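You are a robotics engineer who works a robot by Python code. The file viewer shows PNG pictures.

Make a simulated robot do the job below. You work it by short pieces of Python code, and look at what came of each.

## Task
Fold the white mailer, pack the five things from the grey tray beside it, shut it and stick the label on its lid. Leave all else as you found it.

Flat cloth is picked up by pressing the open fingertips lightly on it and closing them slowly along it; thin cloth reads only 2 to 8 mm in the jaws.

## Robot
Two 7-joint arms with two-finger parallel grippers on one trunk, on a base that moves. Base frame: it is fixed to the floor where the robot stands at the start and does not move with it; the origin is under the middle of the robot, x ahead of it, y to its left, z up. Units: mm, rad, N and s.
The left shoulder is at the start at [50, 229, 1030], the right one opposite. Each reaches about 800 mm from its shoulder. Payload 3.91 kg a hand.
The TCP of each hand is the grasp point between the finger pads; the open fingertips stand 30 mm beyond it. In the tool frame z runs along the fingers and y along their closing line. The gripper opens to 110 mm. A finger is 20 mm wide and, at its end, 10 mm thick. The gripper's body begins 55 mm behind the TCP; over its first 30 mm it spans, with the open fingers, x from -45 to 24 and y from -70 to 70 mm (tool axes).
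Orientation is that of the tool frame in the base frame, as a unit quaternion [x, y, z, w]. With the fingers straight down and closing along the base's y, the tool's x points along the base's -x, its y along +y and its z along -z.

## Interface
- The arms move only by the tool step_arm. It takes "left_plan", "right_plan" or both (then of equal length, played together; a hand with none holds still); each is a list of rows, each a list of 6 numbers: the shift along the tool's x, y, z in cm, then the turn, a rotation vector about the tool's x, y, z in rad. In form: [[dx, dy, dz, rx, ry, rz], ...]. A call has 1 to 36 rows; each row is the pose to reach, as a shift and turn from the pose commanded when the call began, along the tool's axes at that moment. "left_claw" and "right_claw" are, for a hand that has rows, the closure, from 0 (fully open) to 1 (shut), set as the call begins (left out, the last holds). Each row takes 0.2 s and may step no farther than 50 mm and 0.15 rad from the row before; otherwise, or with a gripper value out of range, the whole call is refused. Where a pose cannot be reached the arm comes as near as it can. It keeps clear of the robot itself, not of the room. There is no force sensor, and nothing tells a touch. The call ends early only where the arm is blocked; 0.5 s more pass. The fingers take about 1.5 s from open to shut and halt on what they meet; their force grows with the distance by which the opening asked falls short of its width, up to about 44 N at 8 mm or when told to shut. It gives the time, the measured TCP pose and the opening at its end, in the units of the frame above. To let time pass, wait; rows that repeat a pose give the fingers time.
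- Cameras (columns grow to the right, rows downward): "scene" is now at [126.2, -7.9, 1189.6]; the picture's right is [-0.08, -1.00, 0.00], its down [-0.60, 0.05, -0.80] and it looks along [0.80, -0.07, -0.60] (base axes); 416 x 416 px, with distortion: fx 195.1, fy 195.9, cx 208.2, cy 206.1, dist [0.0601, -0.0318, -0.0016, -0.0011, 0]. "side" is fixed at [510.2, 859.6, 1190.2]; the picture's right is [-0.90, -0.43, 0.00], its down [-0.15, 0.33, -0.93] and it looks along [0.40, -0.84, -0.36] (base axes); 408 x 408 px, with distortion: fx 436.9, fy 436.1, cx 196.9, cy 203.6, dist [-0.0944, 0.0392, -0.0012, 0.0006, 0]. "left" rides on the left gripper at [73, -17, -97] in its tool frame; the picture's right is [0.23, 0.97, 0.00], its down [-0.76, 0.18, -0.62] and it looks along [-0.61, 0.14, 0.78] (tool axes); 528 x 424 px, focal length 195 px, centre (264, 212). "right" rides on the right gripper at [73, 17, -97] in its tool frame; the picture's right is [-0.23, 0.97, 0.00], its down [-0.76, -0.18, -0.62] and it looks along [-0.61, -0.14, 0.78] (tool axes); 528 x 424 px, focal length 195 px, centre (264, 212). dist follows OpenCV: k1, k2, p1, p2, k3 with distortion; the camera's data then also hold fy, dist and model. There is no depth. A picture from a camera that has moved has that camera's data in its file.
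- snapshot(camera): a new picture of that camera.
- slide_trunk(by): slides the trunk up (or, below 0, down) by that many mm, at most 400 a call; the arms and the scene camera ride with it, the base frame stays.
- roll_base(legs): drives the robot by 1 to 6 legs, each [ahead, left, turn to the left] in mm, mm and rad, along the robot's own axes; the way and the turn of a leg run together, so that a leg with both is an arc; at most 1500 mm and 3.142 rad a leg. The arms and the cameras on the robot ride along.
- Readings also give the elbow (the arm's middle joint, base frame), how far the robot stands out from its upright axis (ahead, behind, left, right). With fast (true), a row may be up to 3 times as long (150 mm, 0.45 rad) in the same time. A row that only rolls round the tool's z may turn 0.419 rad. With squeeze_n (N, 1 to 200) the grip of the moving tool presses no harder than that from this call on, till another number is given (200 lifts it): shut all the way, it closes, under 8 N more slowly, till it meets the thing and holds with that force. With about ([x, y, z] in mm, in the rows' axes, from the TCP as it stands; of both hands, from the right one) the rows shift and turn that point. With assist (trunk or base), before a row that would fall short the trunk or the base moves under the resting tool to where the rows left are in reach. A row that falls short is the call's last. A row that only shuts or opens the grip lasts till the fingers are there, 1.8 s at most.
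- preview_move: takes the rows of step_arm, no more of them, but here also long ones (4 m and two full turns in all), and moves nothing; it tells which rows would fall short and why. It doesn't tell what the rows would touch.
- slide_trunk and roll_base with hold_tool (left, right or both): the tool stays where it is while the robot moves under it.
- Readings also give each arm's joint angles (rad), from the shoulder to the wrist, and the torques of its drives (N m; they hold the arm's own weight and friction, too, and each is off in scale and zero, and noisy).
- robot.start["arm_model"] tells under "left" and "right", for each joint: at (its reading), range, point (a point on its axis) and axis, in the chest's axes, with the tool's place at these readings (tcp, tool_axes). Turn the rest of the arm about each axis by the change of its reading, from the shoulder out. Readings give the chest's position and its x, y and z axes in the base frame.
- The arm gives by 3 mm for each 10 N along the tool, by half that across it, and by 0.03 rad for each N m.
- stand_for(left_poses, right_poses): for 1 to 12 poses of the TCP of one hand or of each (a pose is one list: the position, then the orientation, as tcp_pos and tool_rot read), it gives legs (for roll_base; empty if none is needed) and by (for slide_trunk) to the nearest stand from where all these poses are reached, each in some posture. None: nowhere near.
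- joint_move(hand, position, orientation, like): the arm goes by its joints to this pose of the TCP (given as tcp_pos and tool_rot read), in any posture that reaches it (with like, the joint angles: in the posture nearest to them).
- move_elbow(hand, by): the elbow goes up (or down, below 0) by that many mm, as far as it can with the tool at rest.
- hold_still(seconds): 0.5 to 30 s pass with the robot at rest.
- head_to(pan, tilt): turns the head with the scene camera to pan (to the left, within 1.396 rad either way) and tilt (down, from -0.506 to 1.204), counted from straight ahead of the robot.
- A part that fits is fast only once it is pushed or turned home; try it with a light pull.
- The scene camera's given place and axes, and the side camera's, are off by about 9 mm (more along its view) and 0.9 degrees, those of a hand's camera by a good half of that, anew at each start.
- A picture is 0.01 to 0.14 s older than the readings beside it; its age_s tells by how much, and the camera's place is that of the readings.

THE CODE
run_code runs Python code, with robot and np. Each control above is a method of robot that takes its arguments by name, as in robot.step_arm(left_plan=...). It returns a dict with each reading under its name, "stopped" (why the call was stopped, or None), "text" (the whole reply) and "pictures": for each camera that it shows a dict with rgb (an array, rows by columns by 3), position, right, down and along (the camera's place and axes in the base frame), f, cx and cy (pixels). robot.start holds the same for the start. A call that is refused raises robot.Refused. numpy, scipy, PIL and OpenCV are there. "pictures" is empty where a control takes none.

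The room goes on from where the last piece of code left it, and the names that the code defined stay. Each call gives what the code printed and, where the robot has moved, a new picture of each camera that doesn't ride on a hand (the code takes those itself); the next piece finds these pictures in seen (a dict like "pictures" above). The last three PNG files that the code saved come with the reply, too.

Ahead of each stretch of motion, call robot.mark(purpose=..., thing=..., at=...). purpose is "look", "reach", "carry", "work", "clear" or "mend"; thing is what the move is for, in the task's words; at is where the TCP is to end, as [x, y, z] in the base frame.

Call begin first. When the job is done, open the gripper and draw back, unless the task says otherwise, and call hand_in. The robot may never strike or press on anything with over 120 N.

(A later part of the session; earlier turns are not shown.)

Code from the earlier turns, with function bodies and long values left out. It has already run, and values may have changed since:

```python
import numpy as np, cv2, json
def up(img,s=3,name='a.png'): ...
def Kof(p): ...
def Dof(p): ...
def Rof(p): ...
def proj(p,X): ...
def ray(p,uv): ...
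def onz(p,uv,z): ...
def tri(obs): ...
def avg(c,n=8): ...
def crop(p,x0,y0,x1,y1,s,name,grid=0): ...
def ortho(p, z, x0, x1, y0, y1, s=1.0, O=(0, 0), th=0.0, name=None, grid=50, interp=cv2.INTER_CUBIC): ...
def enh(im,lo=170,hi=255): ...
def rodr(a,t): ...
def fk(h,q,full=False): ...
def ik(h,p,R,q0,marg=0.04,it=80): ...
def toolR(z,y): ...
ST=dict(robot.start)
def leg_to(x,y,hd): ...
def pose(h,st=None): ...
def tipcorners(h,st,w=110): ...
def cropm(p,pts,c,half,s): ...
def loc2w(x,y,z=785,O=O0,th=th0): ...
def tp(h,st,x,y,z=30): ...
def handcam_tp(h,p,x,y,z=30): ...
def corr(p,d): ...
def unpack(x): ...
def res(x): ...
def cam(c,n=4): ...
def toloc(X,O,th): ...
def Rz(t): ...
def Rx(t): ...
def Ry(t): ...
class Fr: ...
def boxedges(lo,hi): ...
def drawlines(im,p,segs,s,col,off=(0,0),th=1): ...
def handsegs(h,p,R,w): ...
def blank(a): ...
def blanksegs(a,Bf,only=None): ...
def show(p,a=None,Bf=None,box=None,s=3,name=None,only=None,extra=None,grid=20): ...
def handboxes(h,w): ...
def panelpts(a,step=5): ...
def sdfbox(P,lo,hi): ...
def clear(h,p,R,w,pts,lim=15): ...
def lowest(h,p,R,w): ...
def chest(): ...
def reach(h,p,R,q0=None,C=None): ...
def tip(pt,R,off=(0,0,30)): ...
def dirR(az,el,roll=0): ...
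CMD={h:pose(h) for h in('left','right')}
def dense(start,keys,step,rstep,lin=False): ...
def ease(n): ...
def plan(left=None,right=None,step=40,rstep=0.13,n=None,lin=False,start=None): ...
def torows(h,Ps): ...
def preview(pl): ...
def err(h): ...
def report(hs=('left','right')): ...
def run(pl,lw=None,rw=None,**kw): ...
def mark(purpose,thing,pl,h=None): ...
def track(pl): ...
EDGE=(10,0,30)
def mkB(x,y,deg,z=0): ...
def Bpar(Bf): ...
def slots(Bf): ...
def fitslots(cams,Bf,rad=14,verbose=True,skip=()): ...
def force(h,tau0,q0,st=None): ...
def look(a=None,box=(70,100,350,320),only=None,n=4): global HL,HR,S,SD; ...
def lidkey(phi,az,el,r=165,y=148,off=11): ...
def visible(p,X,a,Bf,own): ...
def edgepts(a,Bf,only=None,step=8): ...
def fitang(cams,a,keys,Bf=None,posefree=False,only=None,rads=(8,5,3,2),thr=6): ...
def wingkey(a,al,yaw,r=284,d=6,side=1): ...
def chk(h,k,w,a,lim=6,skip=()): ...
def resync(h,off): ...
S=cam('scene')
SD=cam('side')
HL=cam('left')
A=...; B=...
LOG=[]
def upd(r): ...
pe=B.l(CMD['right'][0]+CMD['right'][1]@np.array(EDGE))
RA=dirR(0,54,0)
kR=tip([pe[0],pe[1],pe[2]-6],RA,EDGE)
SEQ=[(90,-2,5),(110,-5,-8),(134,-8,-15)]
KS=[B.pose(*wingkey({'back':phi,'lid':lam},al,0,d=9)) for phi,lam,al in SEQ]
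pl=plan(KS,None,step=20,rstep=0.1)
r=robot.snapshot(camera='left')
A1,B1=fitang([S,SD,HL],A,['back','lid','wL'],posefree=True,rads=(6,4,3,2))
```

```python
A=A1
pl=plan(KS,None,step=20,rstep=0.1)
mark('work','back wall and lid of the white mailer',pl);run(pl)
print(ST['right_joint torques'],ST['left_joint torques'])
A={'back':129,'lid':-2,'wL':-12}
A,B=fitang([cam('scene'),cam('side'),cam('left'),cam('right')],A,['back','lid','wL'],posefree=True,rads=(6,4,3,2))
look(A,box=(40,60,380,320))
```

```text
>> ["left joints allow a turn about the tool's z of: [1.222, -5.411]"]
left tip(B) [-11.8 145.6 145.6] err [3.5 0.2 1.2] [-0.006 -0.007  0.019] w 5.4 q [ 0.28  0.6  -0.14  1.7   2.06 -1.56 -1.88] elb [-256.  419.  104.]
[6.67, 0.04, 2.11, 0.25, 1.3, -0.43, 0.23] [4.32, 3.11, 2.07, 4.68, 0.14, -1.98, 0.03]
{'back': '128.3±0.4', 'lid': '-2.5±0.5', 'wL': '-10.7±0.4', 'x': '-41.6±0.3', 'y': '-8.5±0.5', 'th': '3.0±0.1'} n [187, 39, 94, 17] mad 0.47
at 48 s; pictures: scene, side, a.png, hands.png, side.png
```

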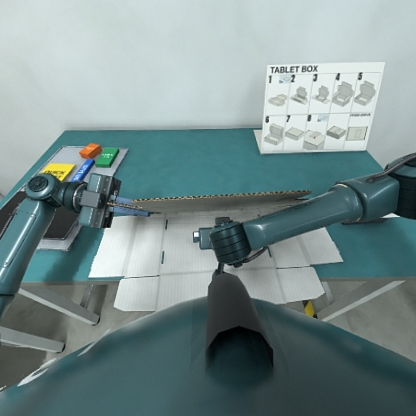

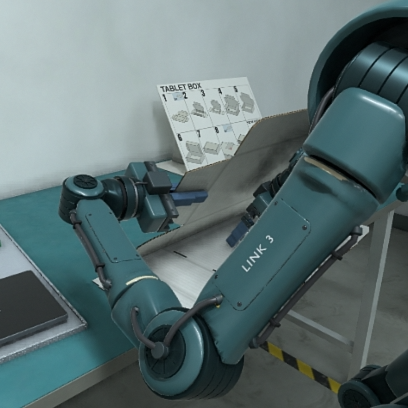

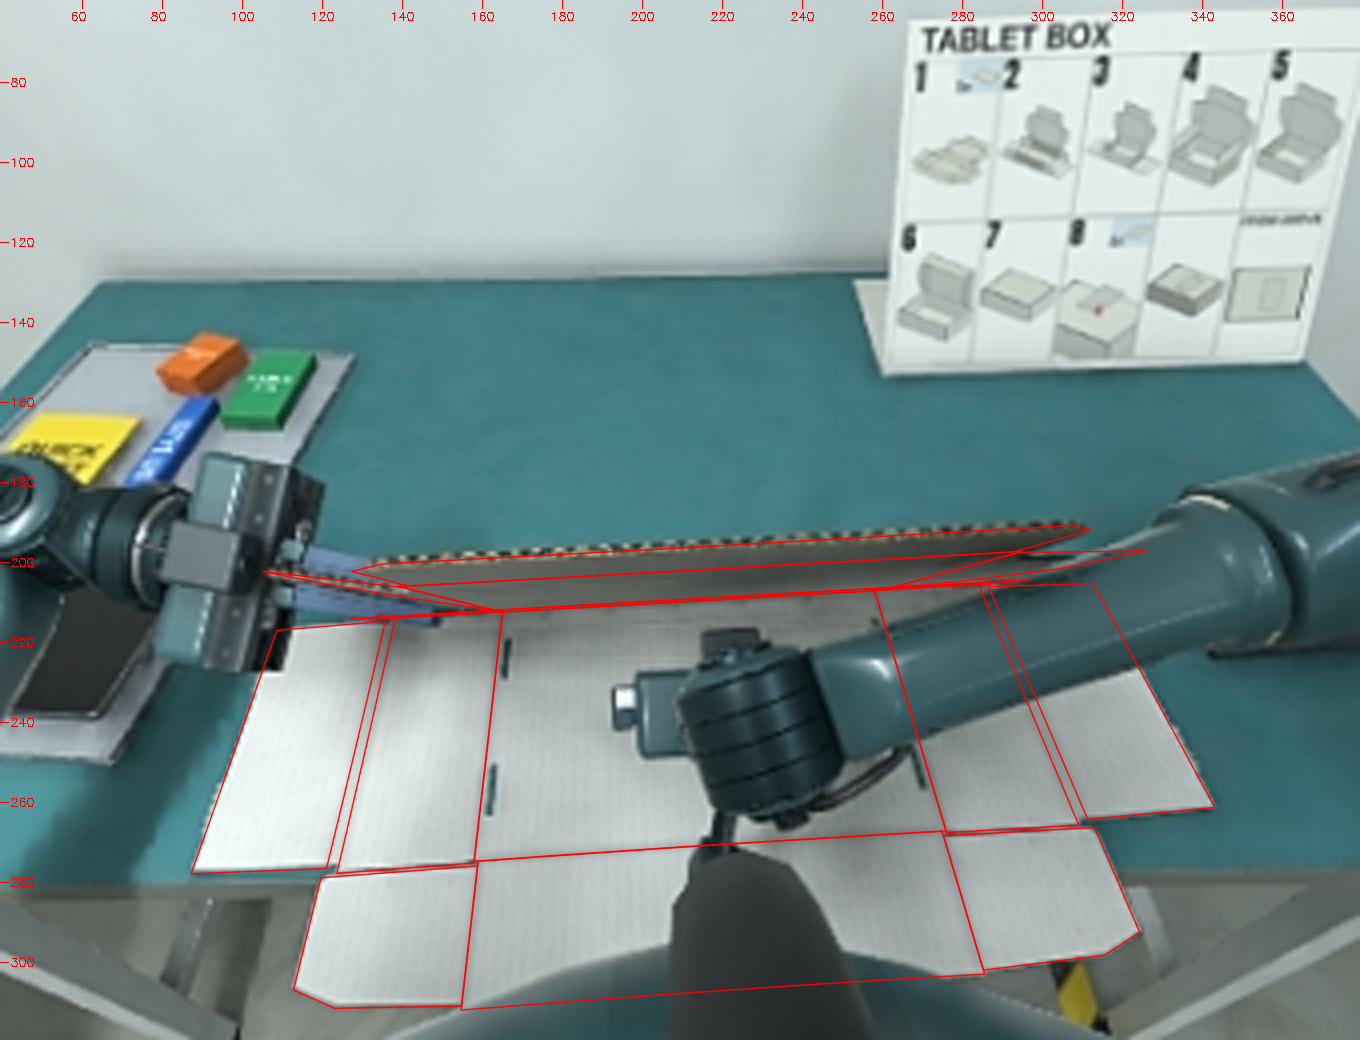

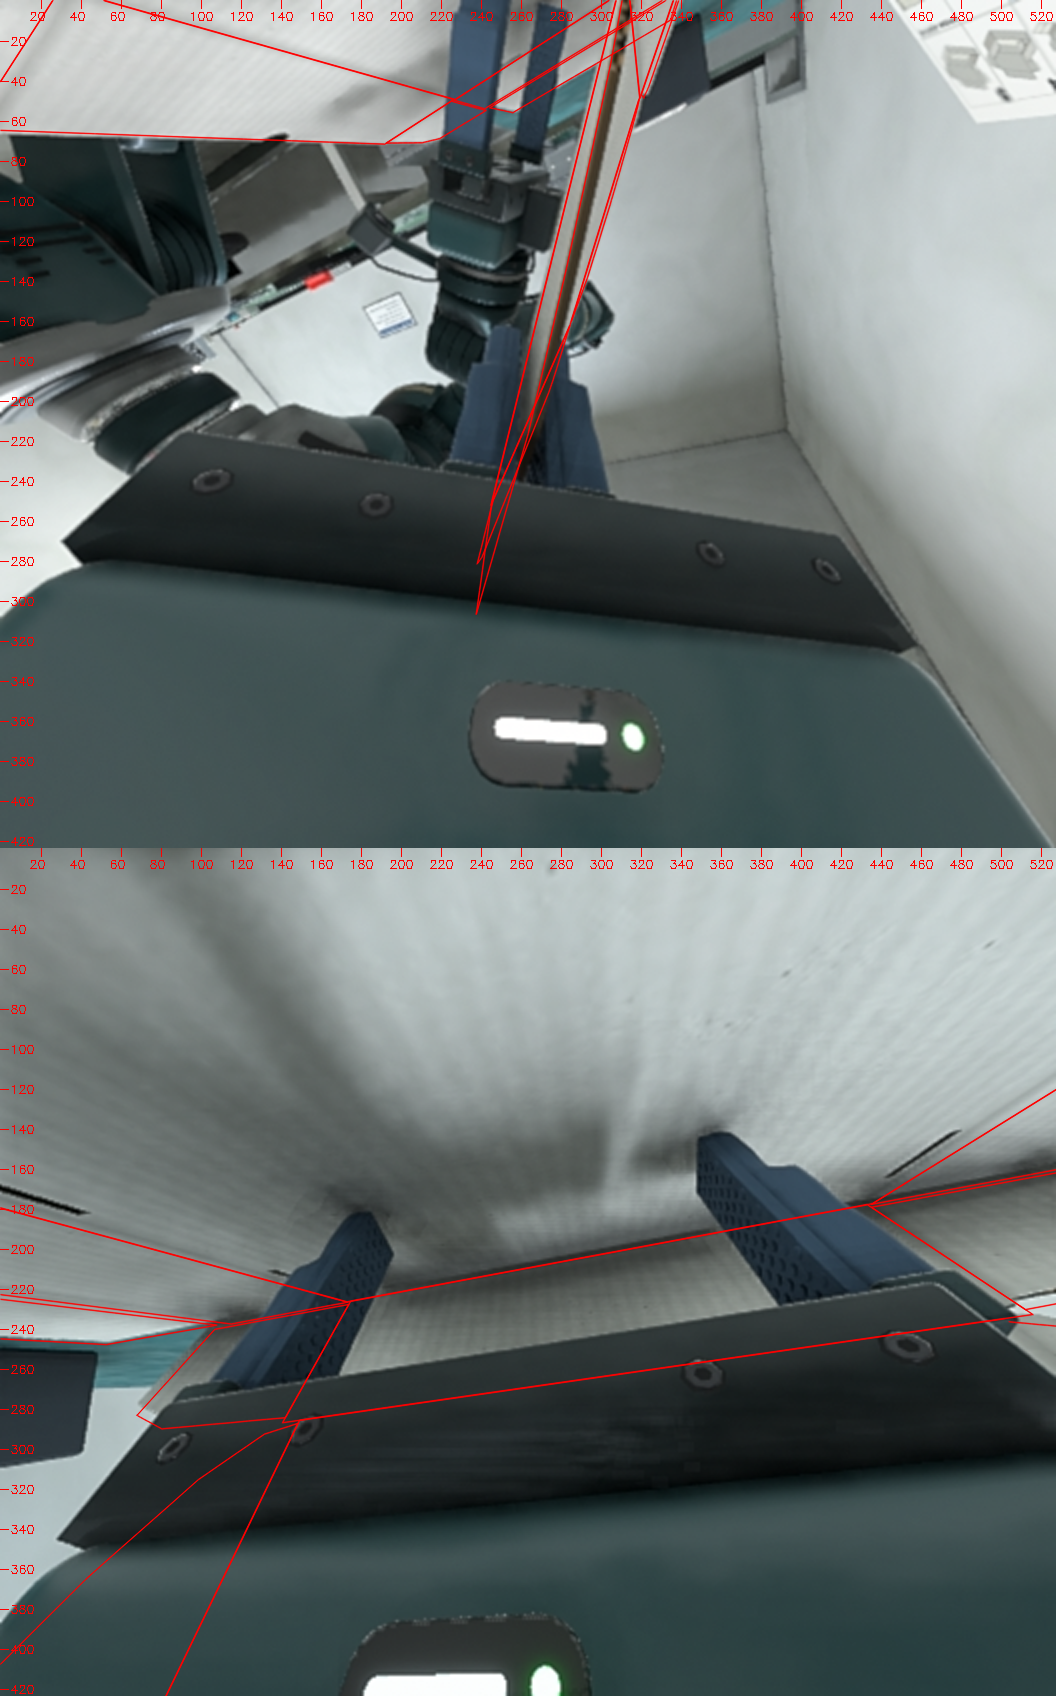

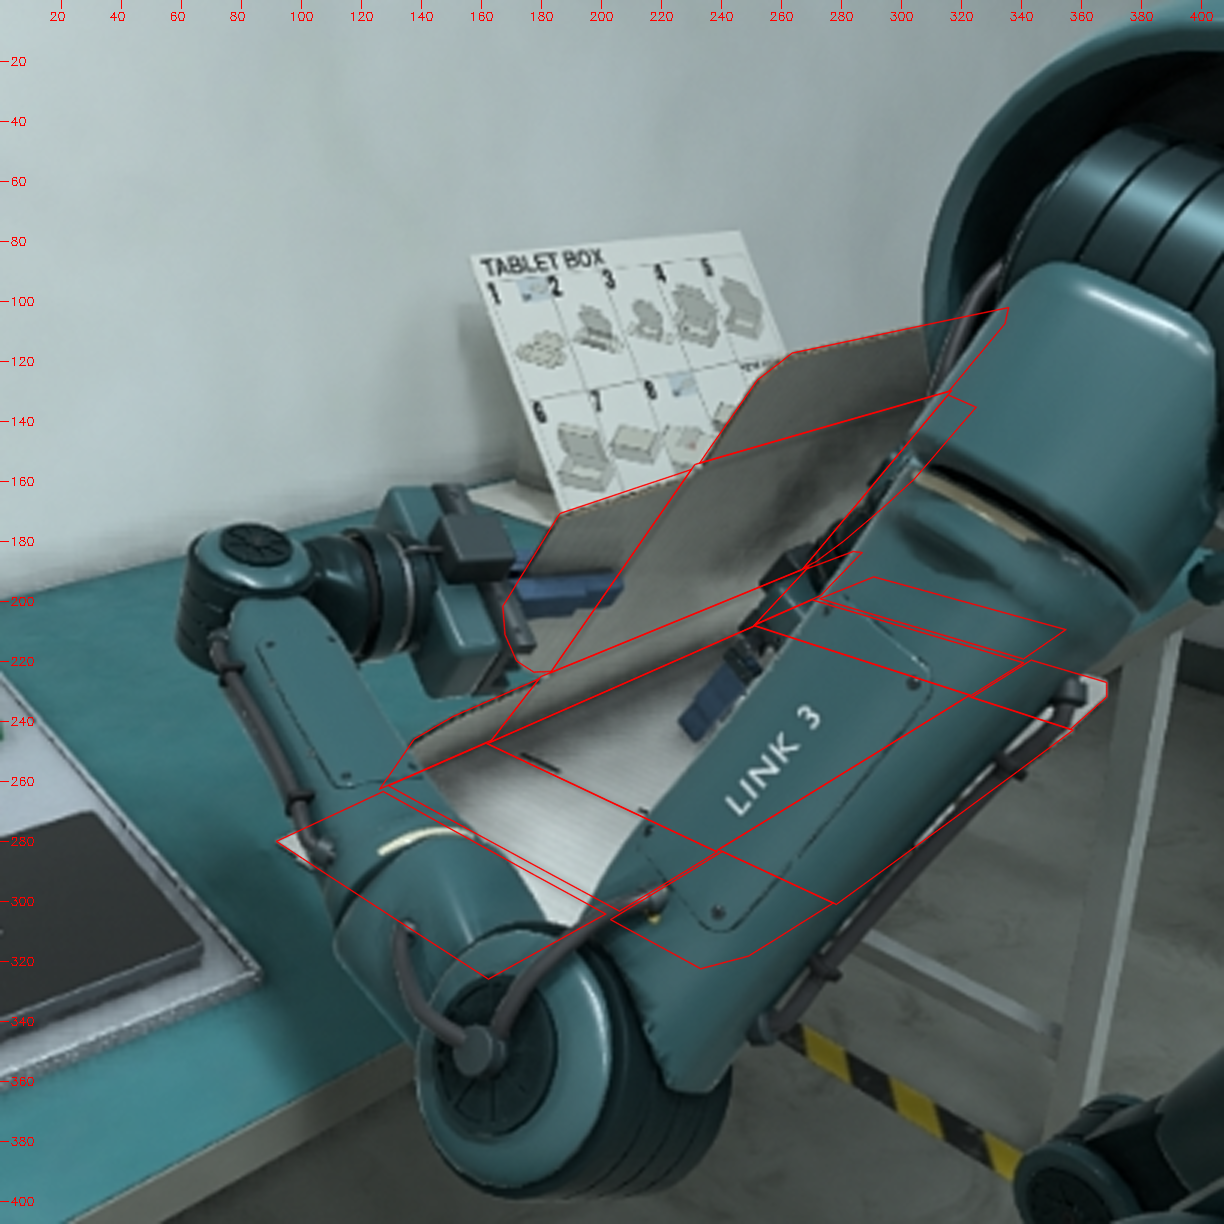

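```python
upd(robot.hold_still(seconds=1.5));print(ST['left_joint torques']);report()
KS=[B.pose(*wingkey({'back':phi,'lid':0},al,0,d=d)) for phi,al,d in ((110,-6,12),(86,0,16))]
pl=plan(KS,None,step=22,rstep=0.12);track(pl)
mark('clear','back wall and lid of the white mailer',pl);run(pl,lw=100,squeeze_n=200)
print(ST['right_joint torques'],ST['left_joint torques'])
S=cam('scene');SD=cam('side');HL=cam('left')
for b0 in(78,86):
    A_,B_=fitang([S,SD,HL],{'back':b0,'wL':12},['back','lid','wL'],posefree=True)
look(A_,box=(40,60,380,320))
```

```text
[4.58, 3.8, 1.9, 5.0, 0.07, -2.04, 0.09]
left tip(B) [-11.7 144.1 145.3] err [3.2 0.2 0.9] [-0.006 -0.007  0.019] w 5.4 q [ 0.28  0.6  -0.14  1.7   2.06 -1.56 -1.88] elb [-255.  420.  106.]
right tip(B) [  6.9 -15.2   6.8] err [-1.  -0.7  6.2] [ 0.002 -0.012  0.01 ] w 109.8 q [ 1.32  0.33 -1.91  2.02 -2.62  1.46 -1.29] elb [ -95. -303.  266.]
left own ik end [ 0.58  0.54 -0.25  1.31  2.15 -1.45 -1.27] bad []
>> ["left joints allow a turn about the tool's z of: [1.745, -4.538]"]
left tip(B) [113.9 152.6 183.1] err [ 0.9 -0.4 -1.4] [ 0.001 -0.004  0.002] w 99.9 q [ 0.58  0.53 -0.24  1.3   2.14 -1.46 -1.28] elb [-181.  395.  138.]
[6.08, -0.1, 1.82, 0.48, 1.07, -0.37, 0.24] [9.97, 2.15, 5.67, 4.42, 0.82, 0.05, -0.01]
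{'back': '70.5±0.4', 'lid': '1.0±0.5', 'wL': '17.0±0.5', 'x': '-41.7±0.2', 'y': '-9.8±0.3', 'th': '2.8±0.1'} n [282, 134, 78] mad 0.3
{'back': '71.4±0.7', 'lid': '11.2±0.8', 'wL': '42.8±1.0', 'x': '-41.2±0.2', 'y': '-9.1±0.4', 'th': '2.9±0.1'} n [247, 87, 7] mad 0.24
at 52 s; pictures: scene, side, a.png, hands.png, side.png
```

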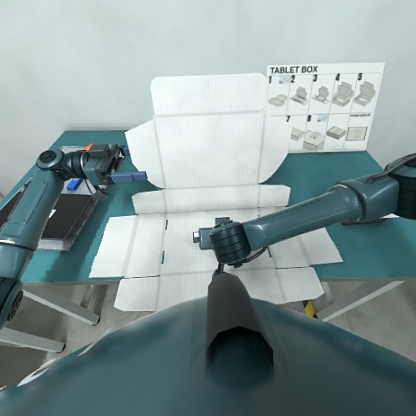

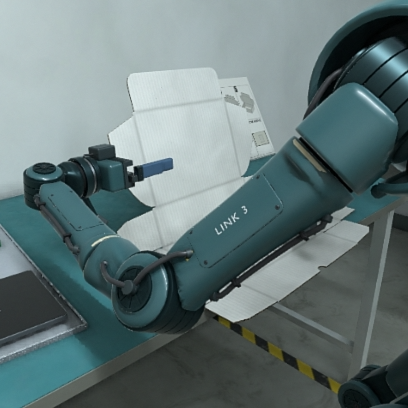

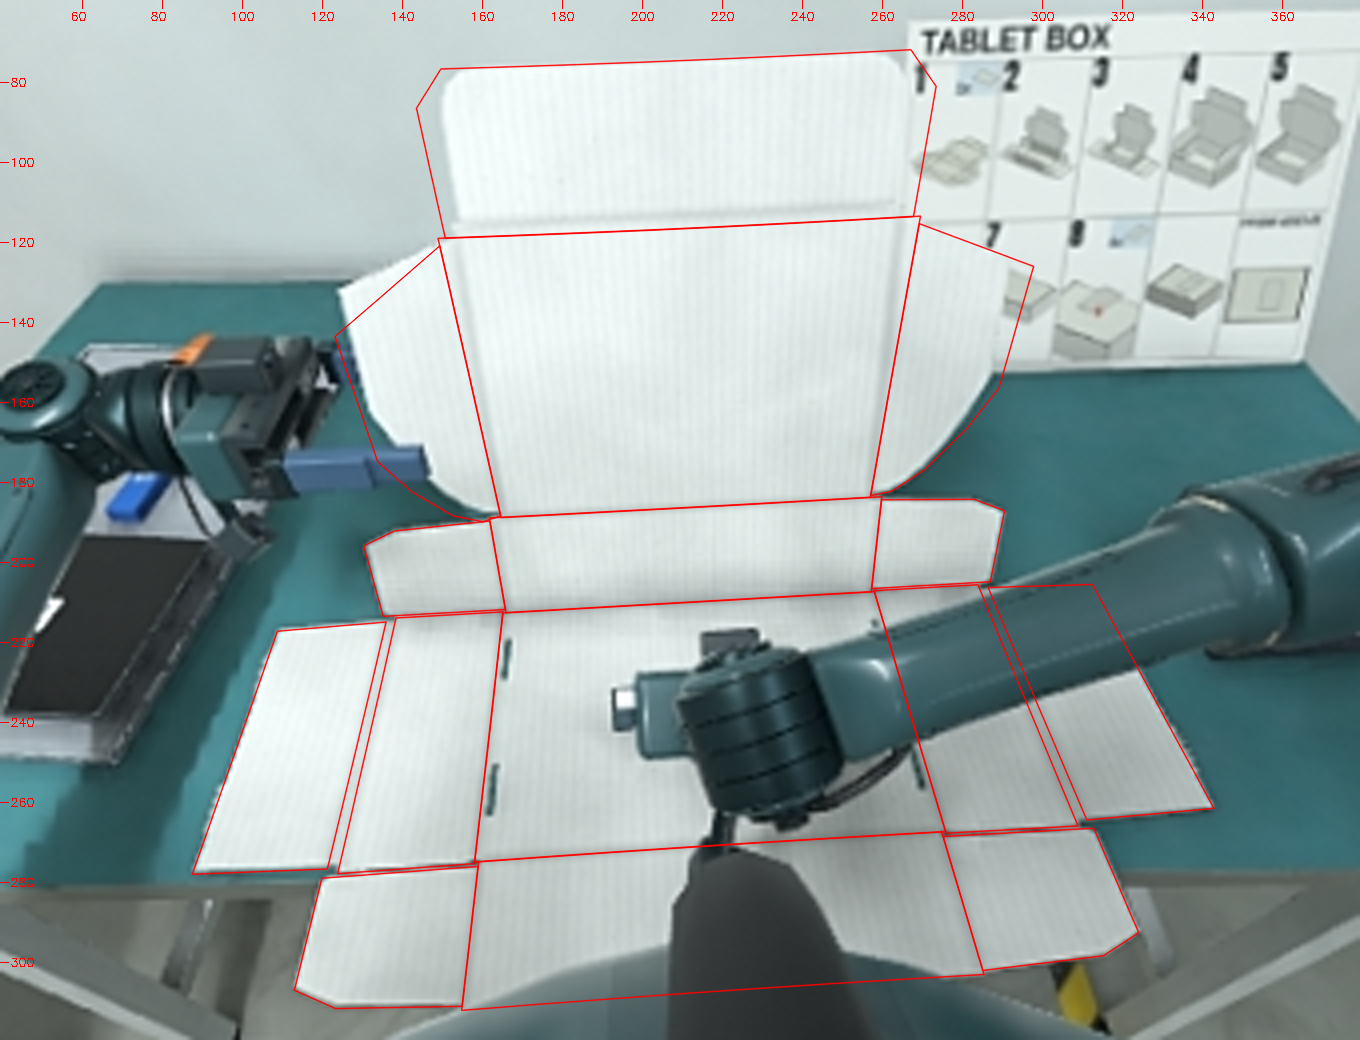

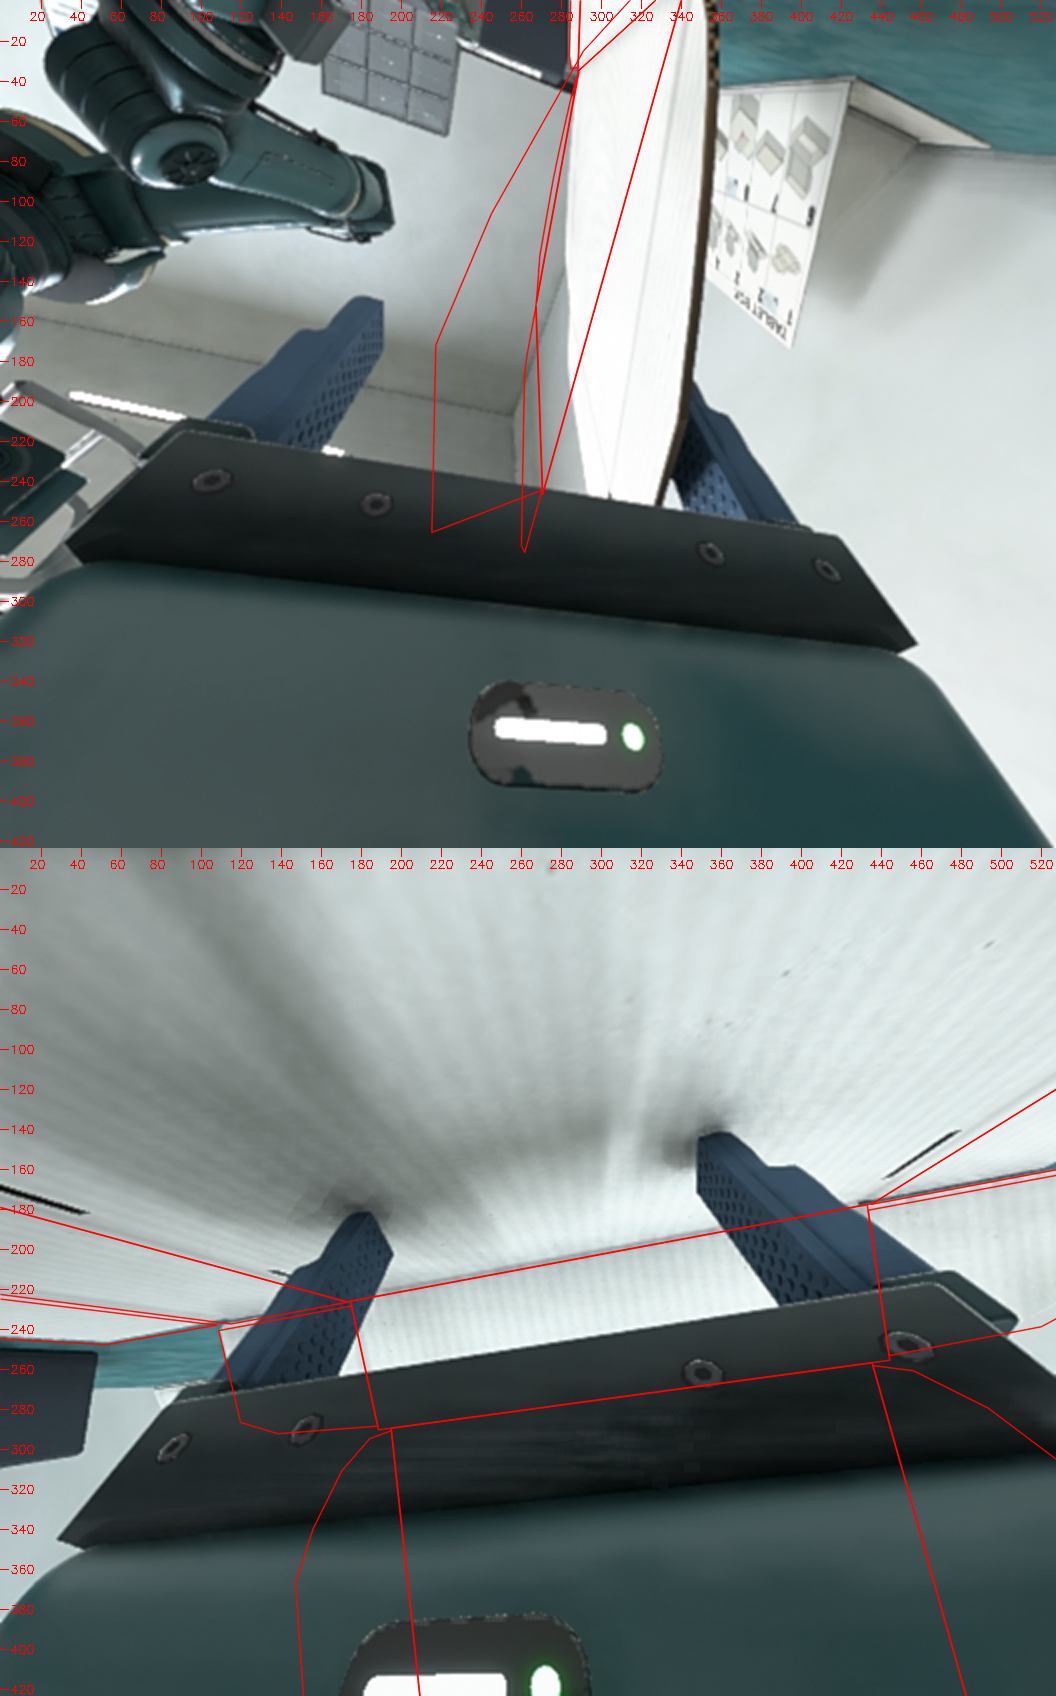

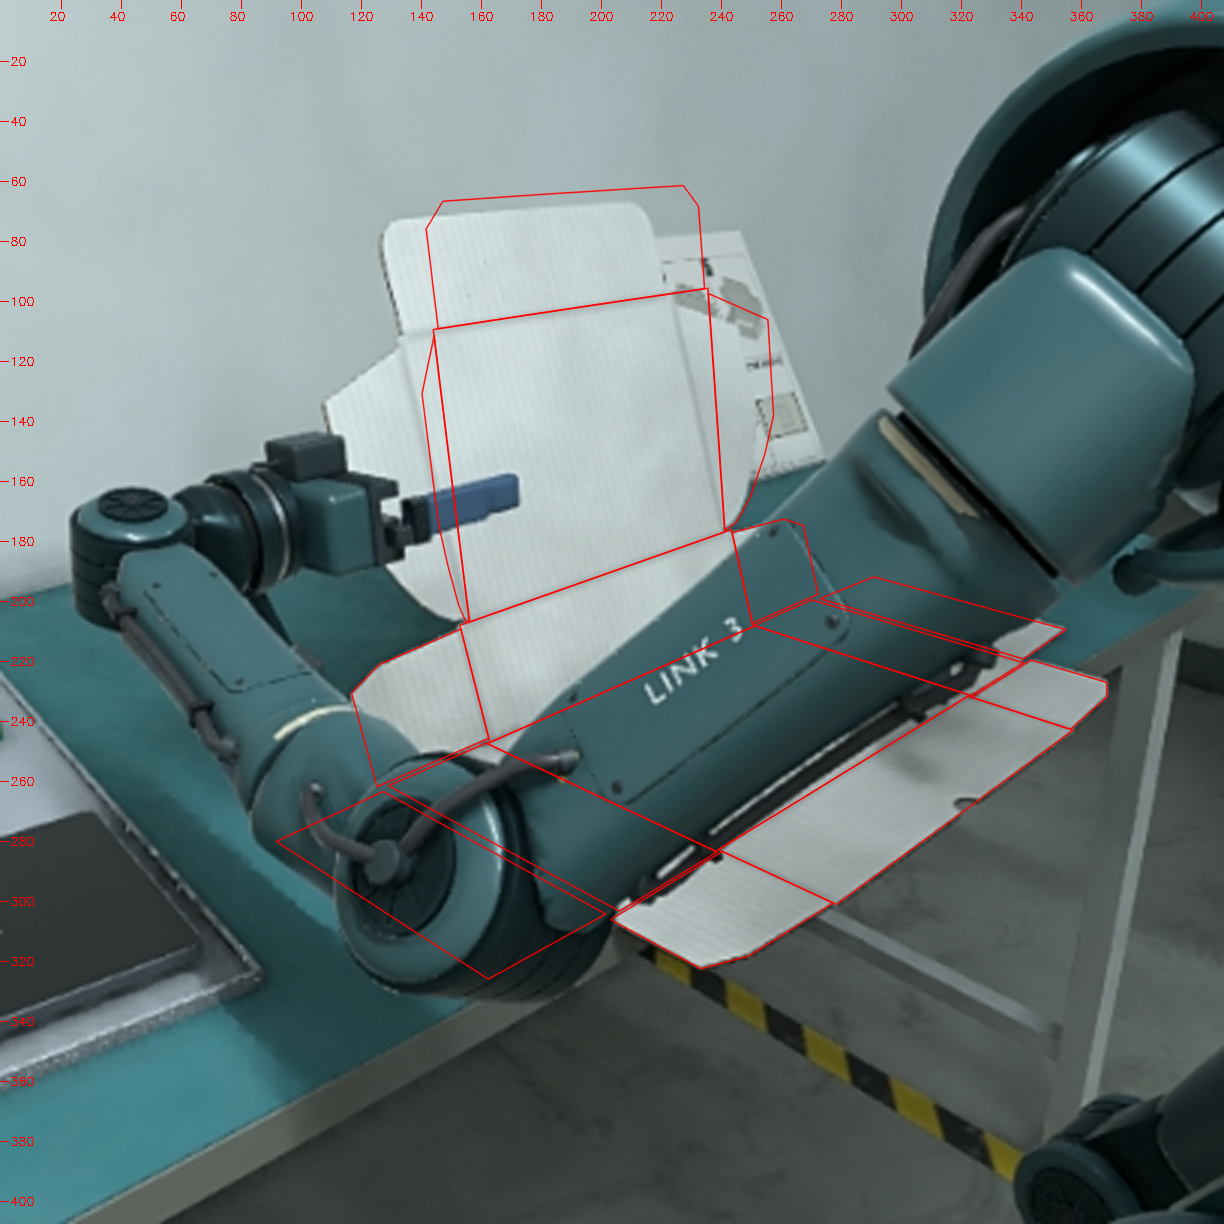

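```python
A,B=fitang([S,SD,HL],{'back':70.5,'lid':1,'wL':8},['back','lid','wL'],posefree=True,rads=(5,3,2))
KS=[B.pose(*wingkey({'back':68,'lid':0},8,4,d=20))]
pl=plan(KS,None,step=18,rstep=0.1);track(pl)
mark('clear','back wall and lid of the white mailer',pl);run(pl)
print(ST['right_joint torques'],ST['left_joint torques'])
S=cam('scene');SD=cam('side');HL=cam('left')
for b0 in(54,60,66):
    A_,B_=fitang([S,SD,HL],{'back':b0,'wL':12},['back','lid','wL'],posefree=True)
look(None,box=(40,60,380,320))
```

```text
{'back': '70.2±0.3', 'lid': '1.4±0.4', 'wL': '6.8±0.4', 'x': '-41.7±0.2', 'y': '-9.4±0.3', 'th': '2.8±0.1'} n [284, 141, 82] mad 0.26
left own ik end [ 0.64  0.5  -0.28  1.15  2.12 -1.34 -1.04] bad []
>> ["left joints allow a turn about the tool's z of: [1.92, -4.363]"]
left tip(B) [167.5 157.2 170.8] err [ 1.3  0.5 -0.3] [ 0.005  0.001 -0.001] w 99.9 q [ 0.66  0.51 -0.3   1.14  2.13 -1.33 -1.05] elb [-164.  389.  143.]
[6.02, 0.15, 1.81, 0.47, 0.99, -0.47, 0.21] [10.05, 2.45, 6.01, 5.38, 0.83, 0.15, 0.11]
{'back': '53.3±0.3', 'lid': '-0.1±0.4', 'wL': '7.0±0.4', 'x': '-41.6±0.2', 'y': '-9.2±0.3', 'th': '2.8±0.1'} n [292, 135, 86] mad 0.26
{'back': '53.3±0.3', 'lid': '-0.1±0.4', 'wL': '7.0±0.4', 'x': '-41.6±0.2', 'y': '-9.2±0.3', 'th': '2.8±0.1'} n [292, 135, 86] mad 0.26
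{'back': '49.9±1.0', 'lid': '21.7±1.7', 'wL': '25.5±0.9', 'x': '-41.1±0.2', 'y': '-9.2±0.4', 'th': '2.8±0.1'} n [233, 79, 17] mad 0.28
at 54 s; pictures: scene, side, a.png, hands.png, side.png
```

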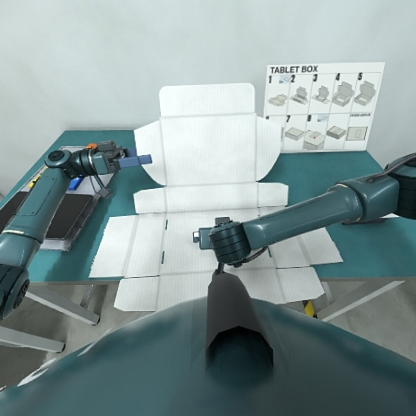

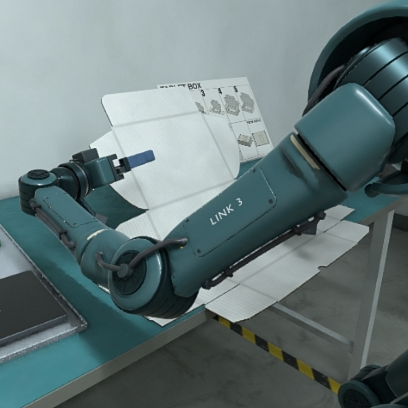

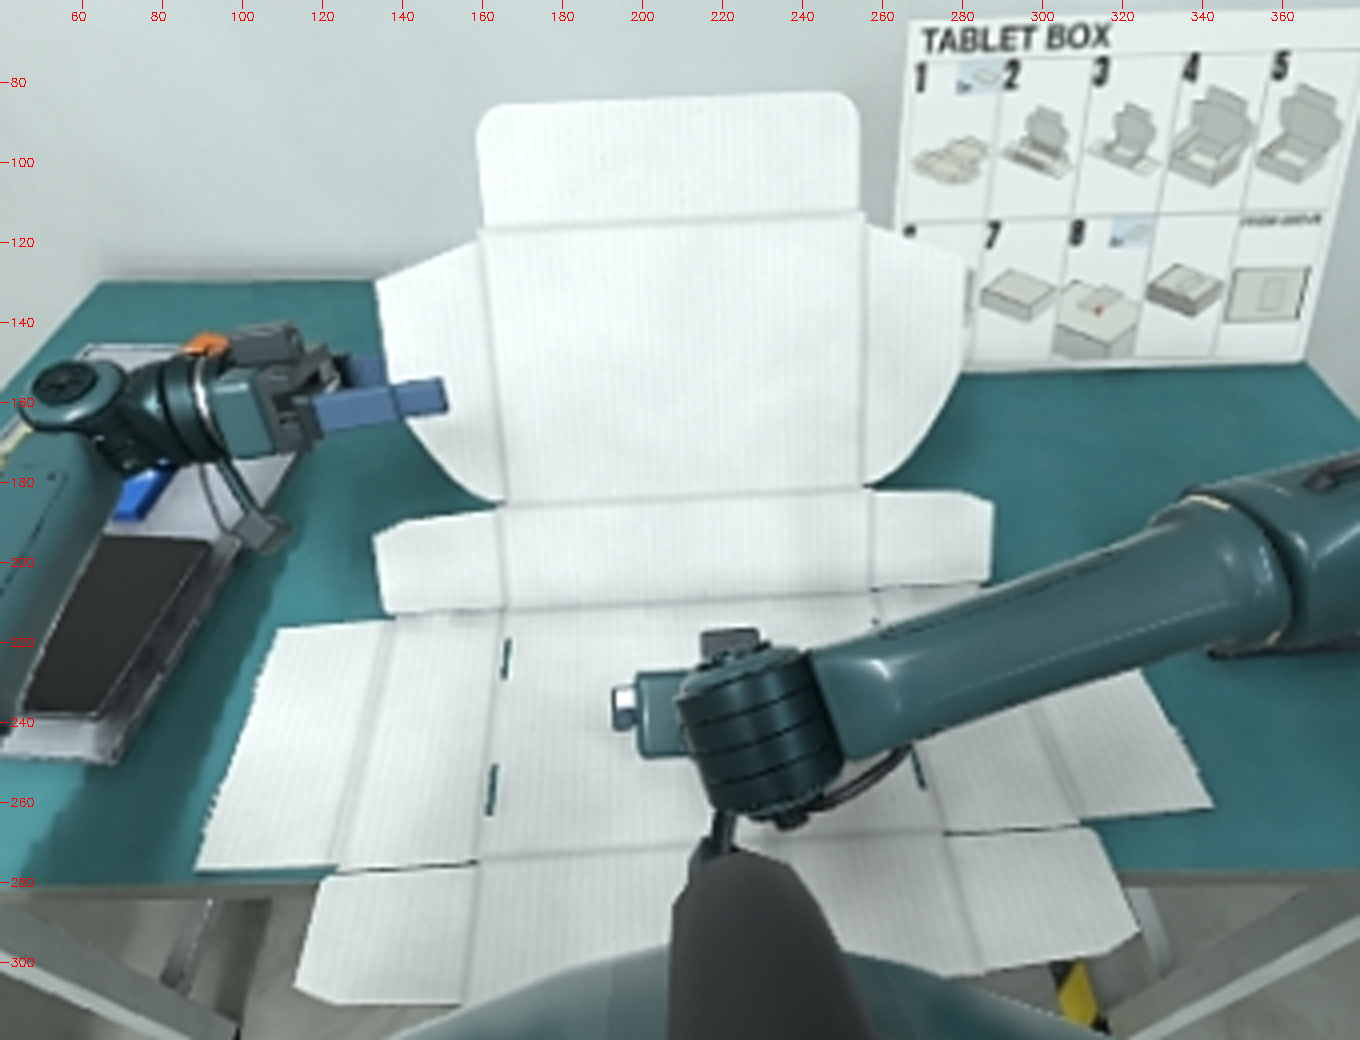

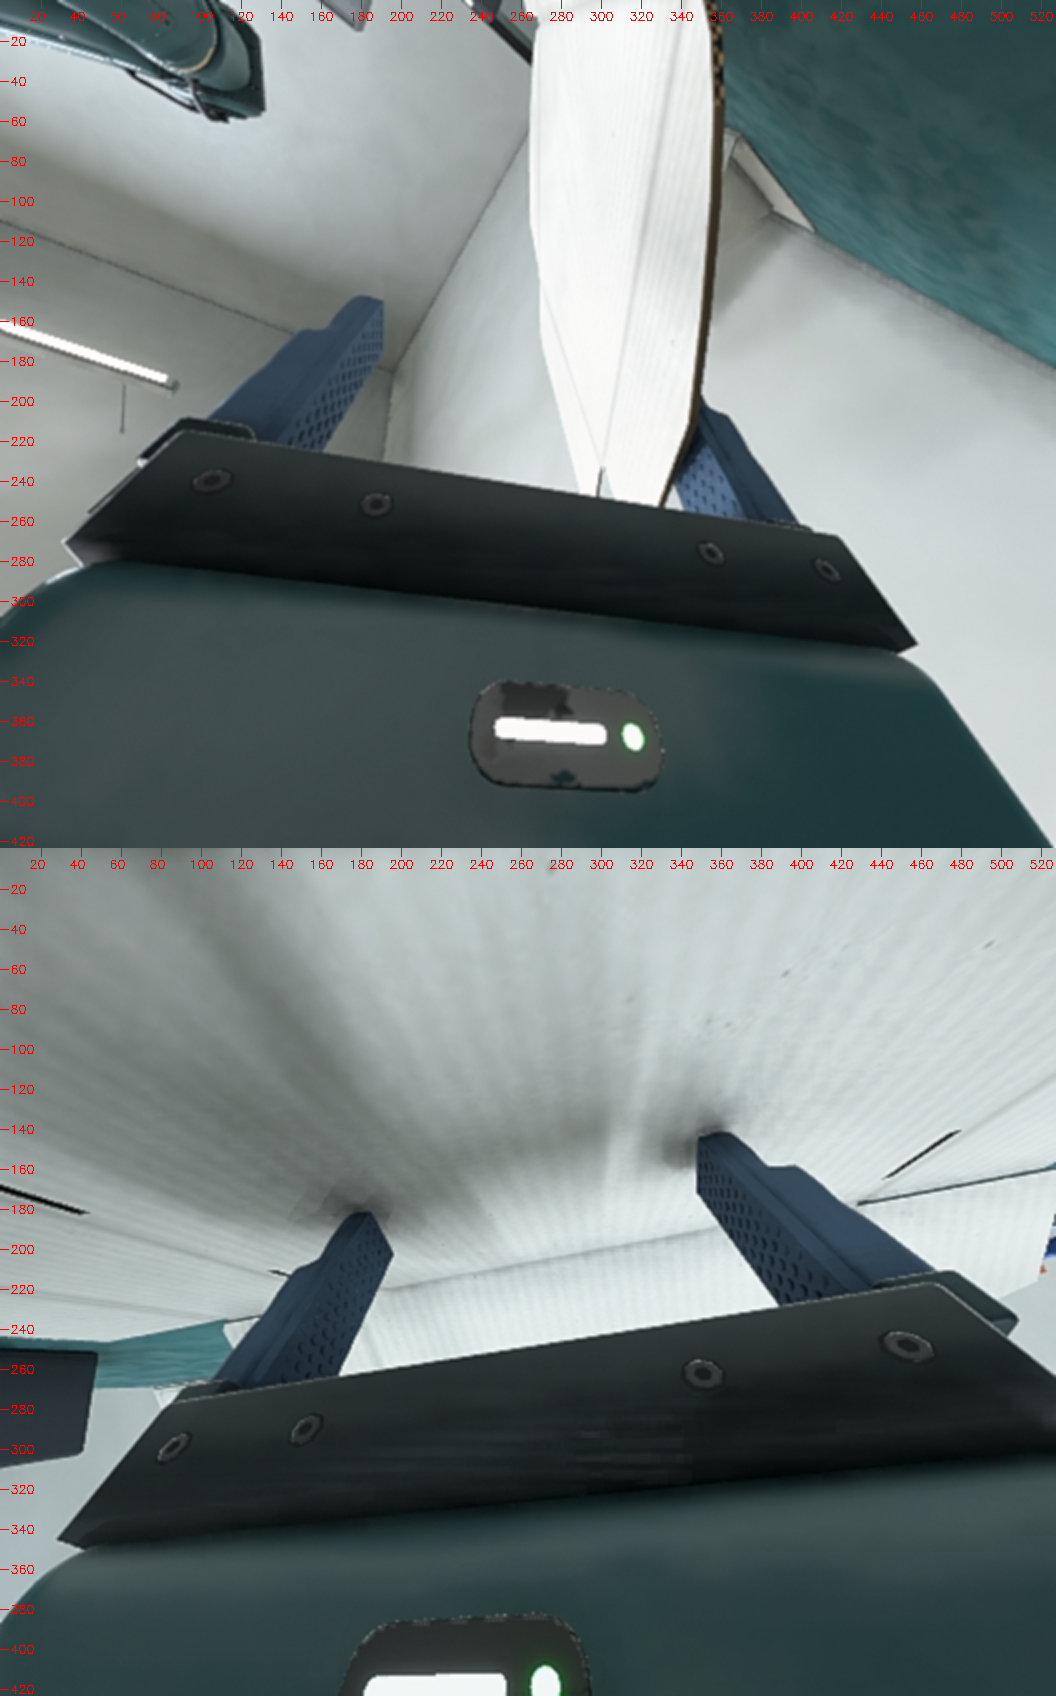

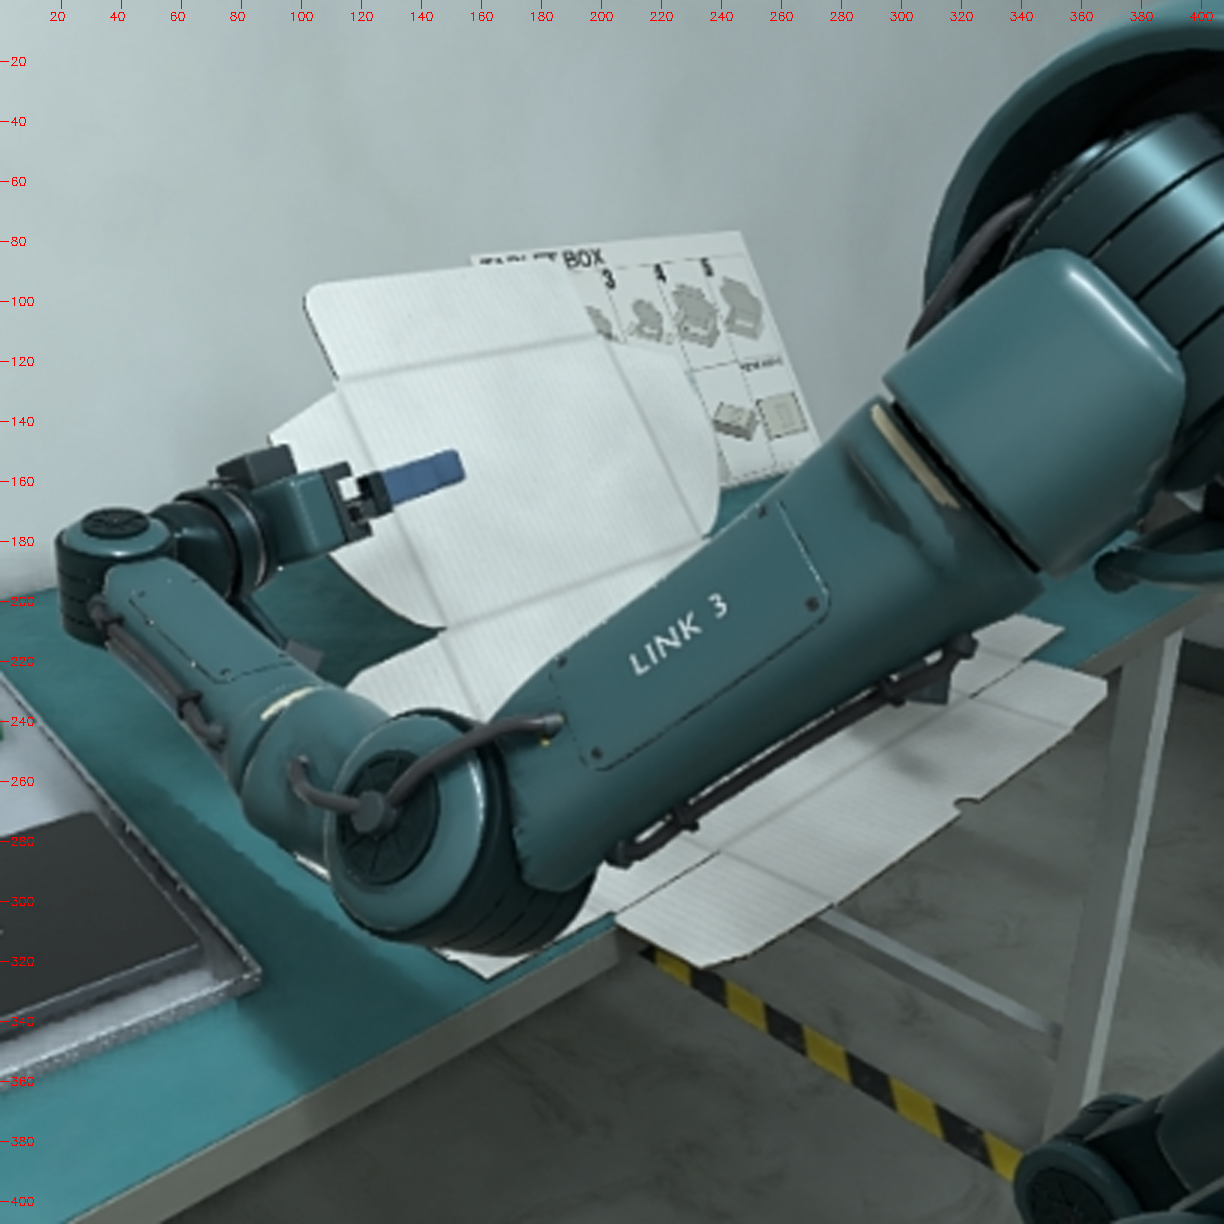

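```python
A={'back':53,'lid':0,'wL':7}
k=wingkey({'back':50,'lid':0},8,12,d=22);print(chk('left',k,100,{'back':35,'wL':7},10))
pl=plan([B.pose(*k)],None,step=14,rstep=0.1);track(pl)
mark('clear','back wall and lid of the white mailer',pl);run(pl)
print(ST['right_joint torques'],ST['left_joint torques'])
S=cam('scene');SD=cam('side');HL=cam('left')
for b0 in(36,42,48):
    A_,B_=fitang([S,SD,HL],{'back':b0,'wL':7},['back','lid','wL'],posefree=True)
show(HL,None,B,s=2,name='hl.png');
```

```text
(('cam', 52.0), [(0.4, 'wL', 'f+'), (1.2, 'wL', 'F+')])
left own ik end [ 0.76  0.42 -0.33  0.83  2.18 -1.34 -0.93] bad []
>> ["left joints allow a turn about the tool's z of: [2.094, -4.014]"]
left tip(B) [214.6 159.1 140.5] err [ 0.3  0.7 -0. ] [ 0.001 -0.002 -0.001] w 99.9 q [ 0.76  0.41 -0.31  0.82  2.16 -1.34 -0.93] elb [-136.  363.  152.]
[5.94, -0.03, 1.78, 0.41, 1.03, -0.38, 0.22] [11.18, 2.32, 4.18, 5.45, 0.75, 0.0, 0.16]
{'back': '46.4±0.7', 'lid': '-13.5±0.9', 'wL': '-2.0±0.9', 'x': '-41.3±0.2', 'y': '-8.6±0.3', 'th': '2.8±0.1'} n [222, 152, 19] mad 0.26
{'back': '46.1±0.5', 'lid': '0.3±0.6', 'wL': '4.4±0.9', 'x': '-41.6±0.2', 'y': '-8.8±0.3', 'th': '2.8±0.1'} n [296, 212, 65] mad 0.25
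{'back': '46.2±0.3', 'lid': '0.1±0.4', 'wL': '7.5±0.4', 'x': '-41.7±0.2', 'y': '-8.9±0.3', 'th': '2.8±0.1'} n [297, 212, 71] mad 0.25
at 55 s; pictures: scene, side, hl.png
```

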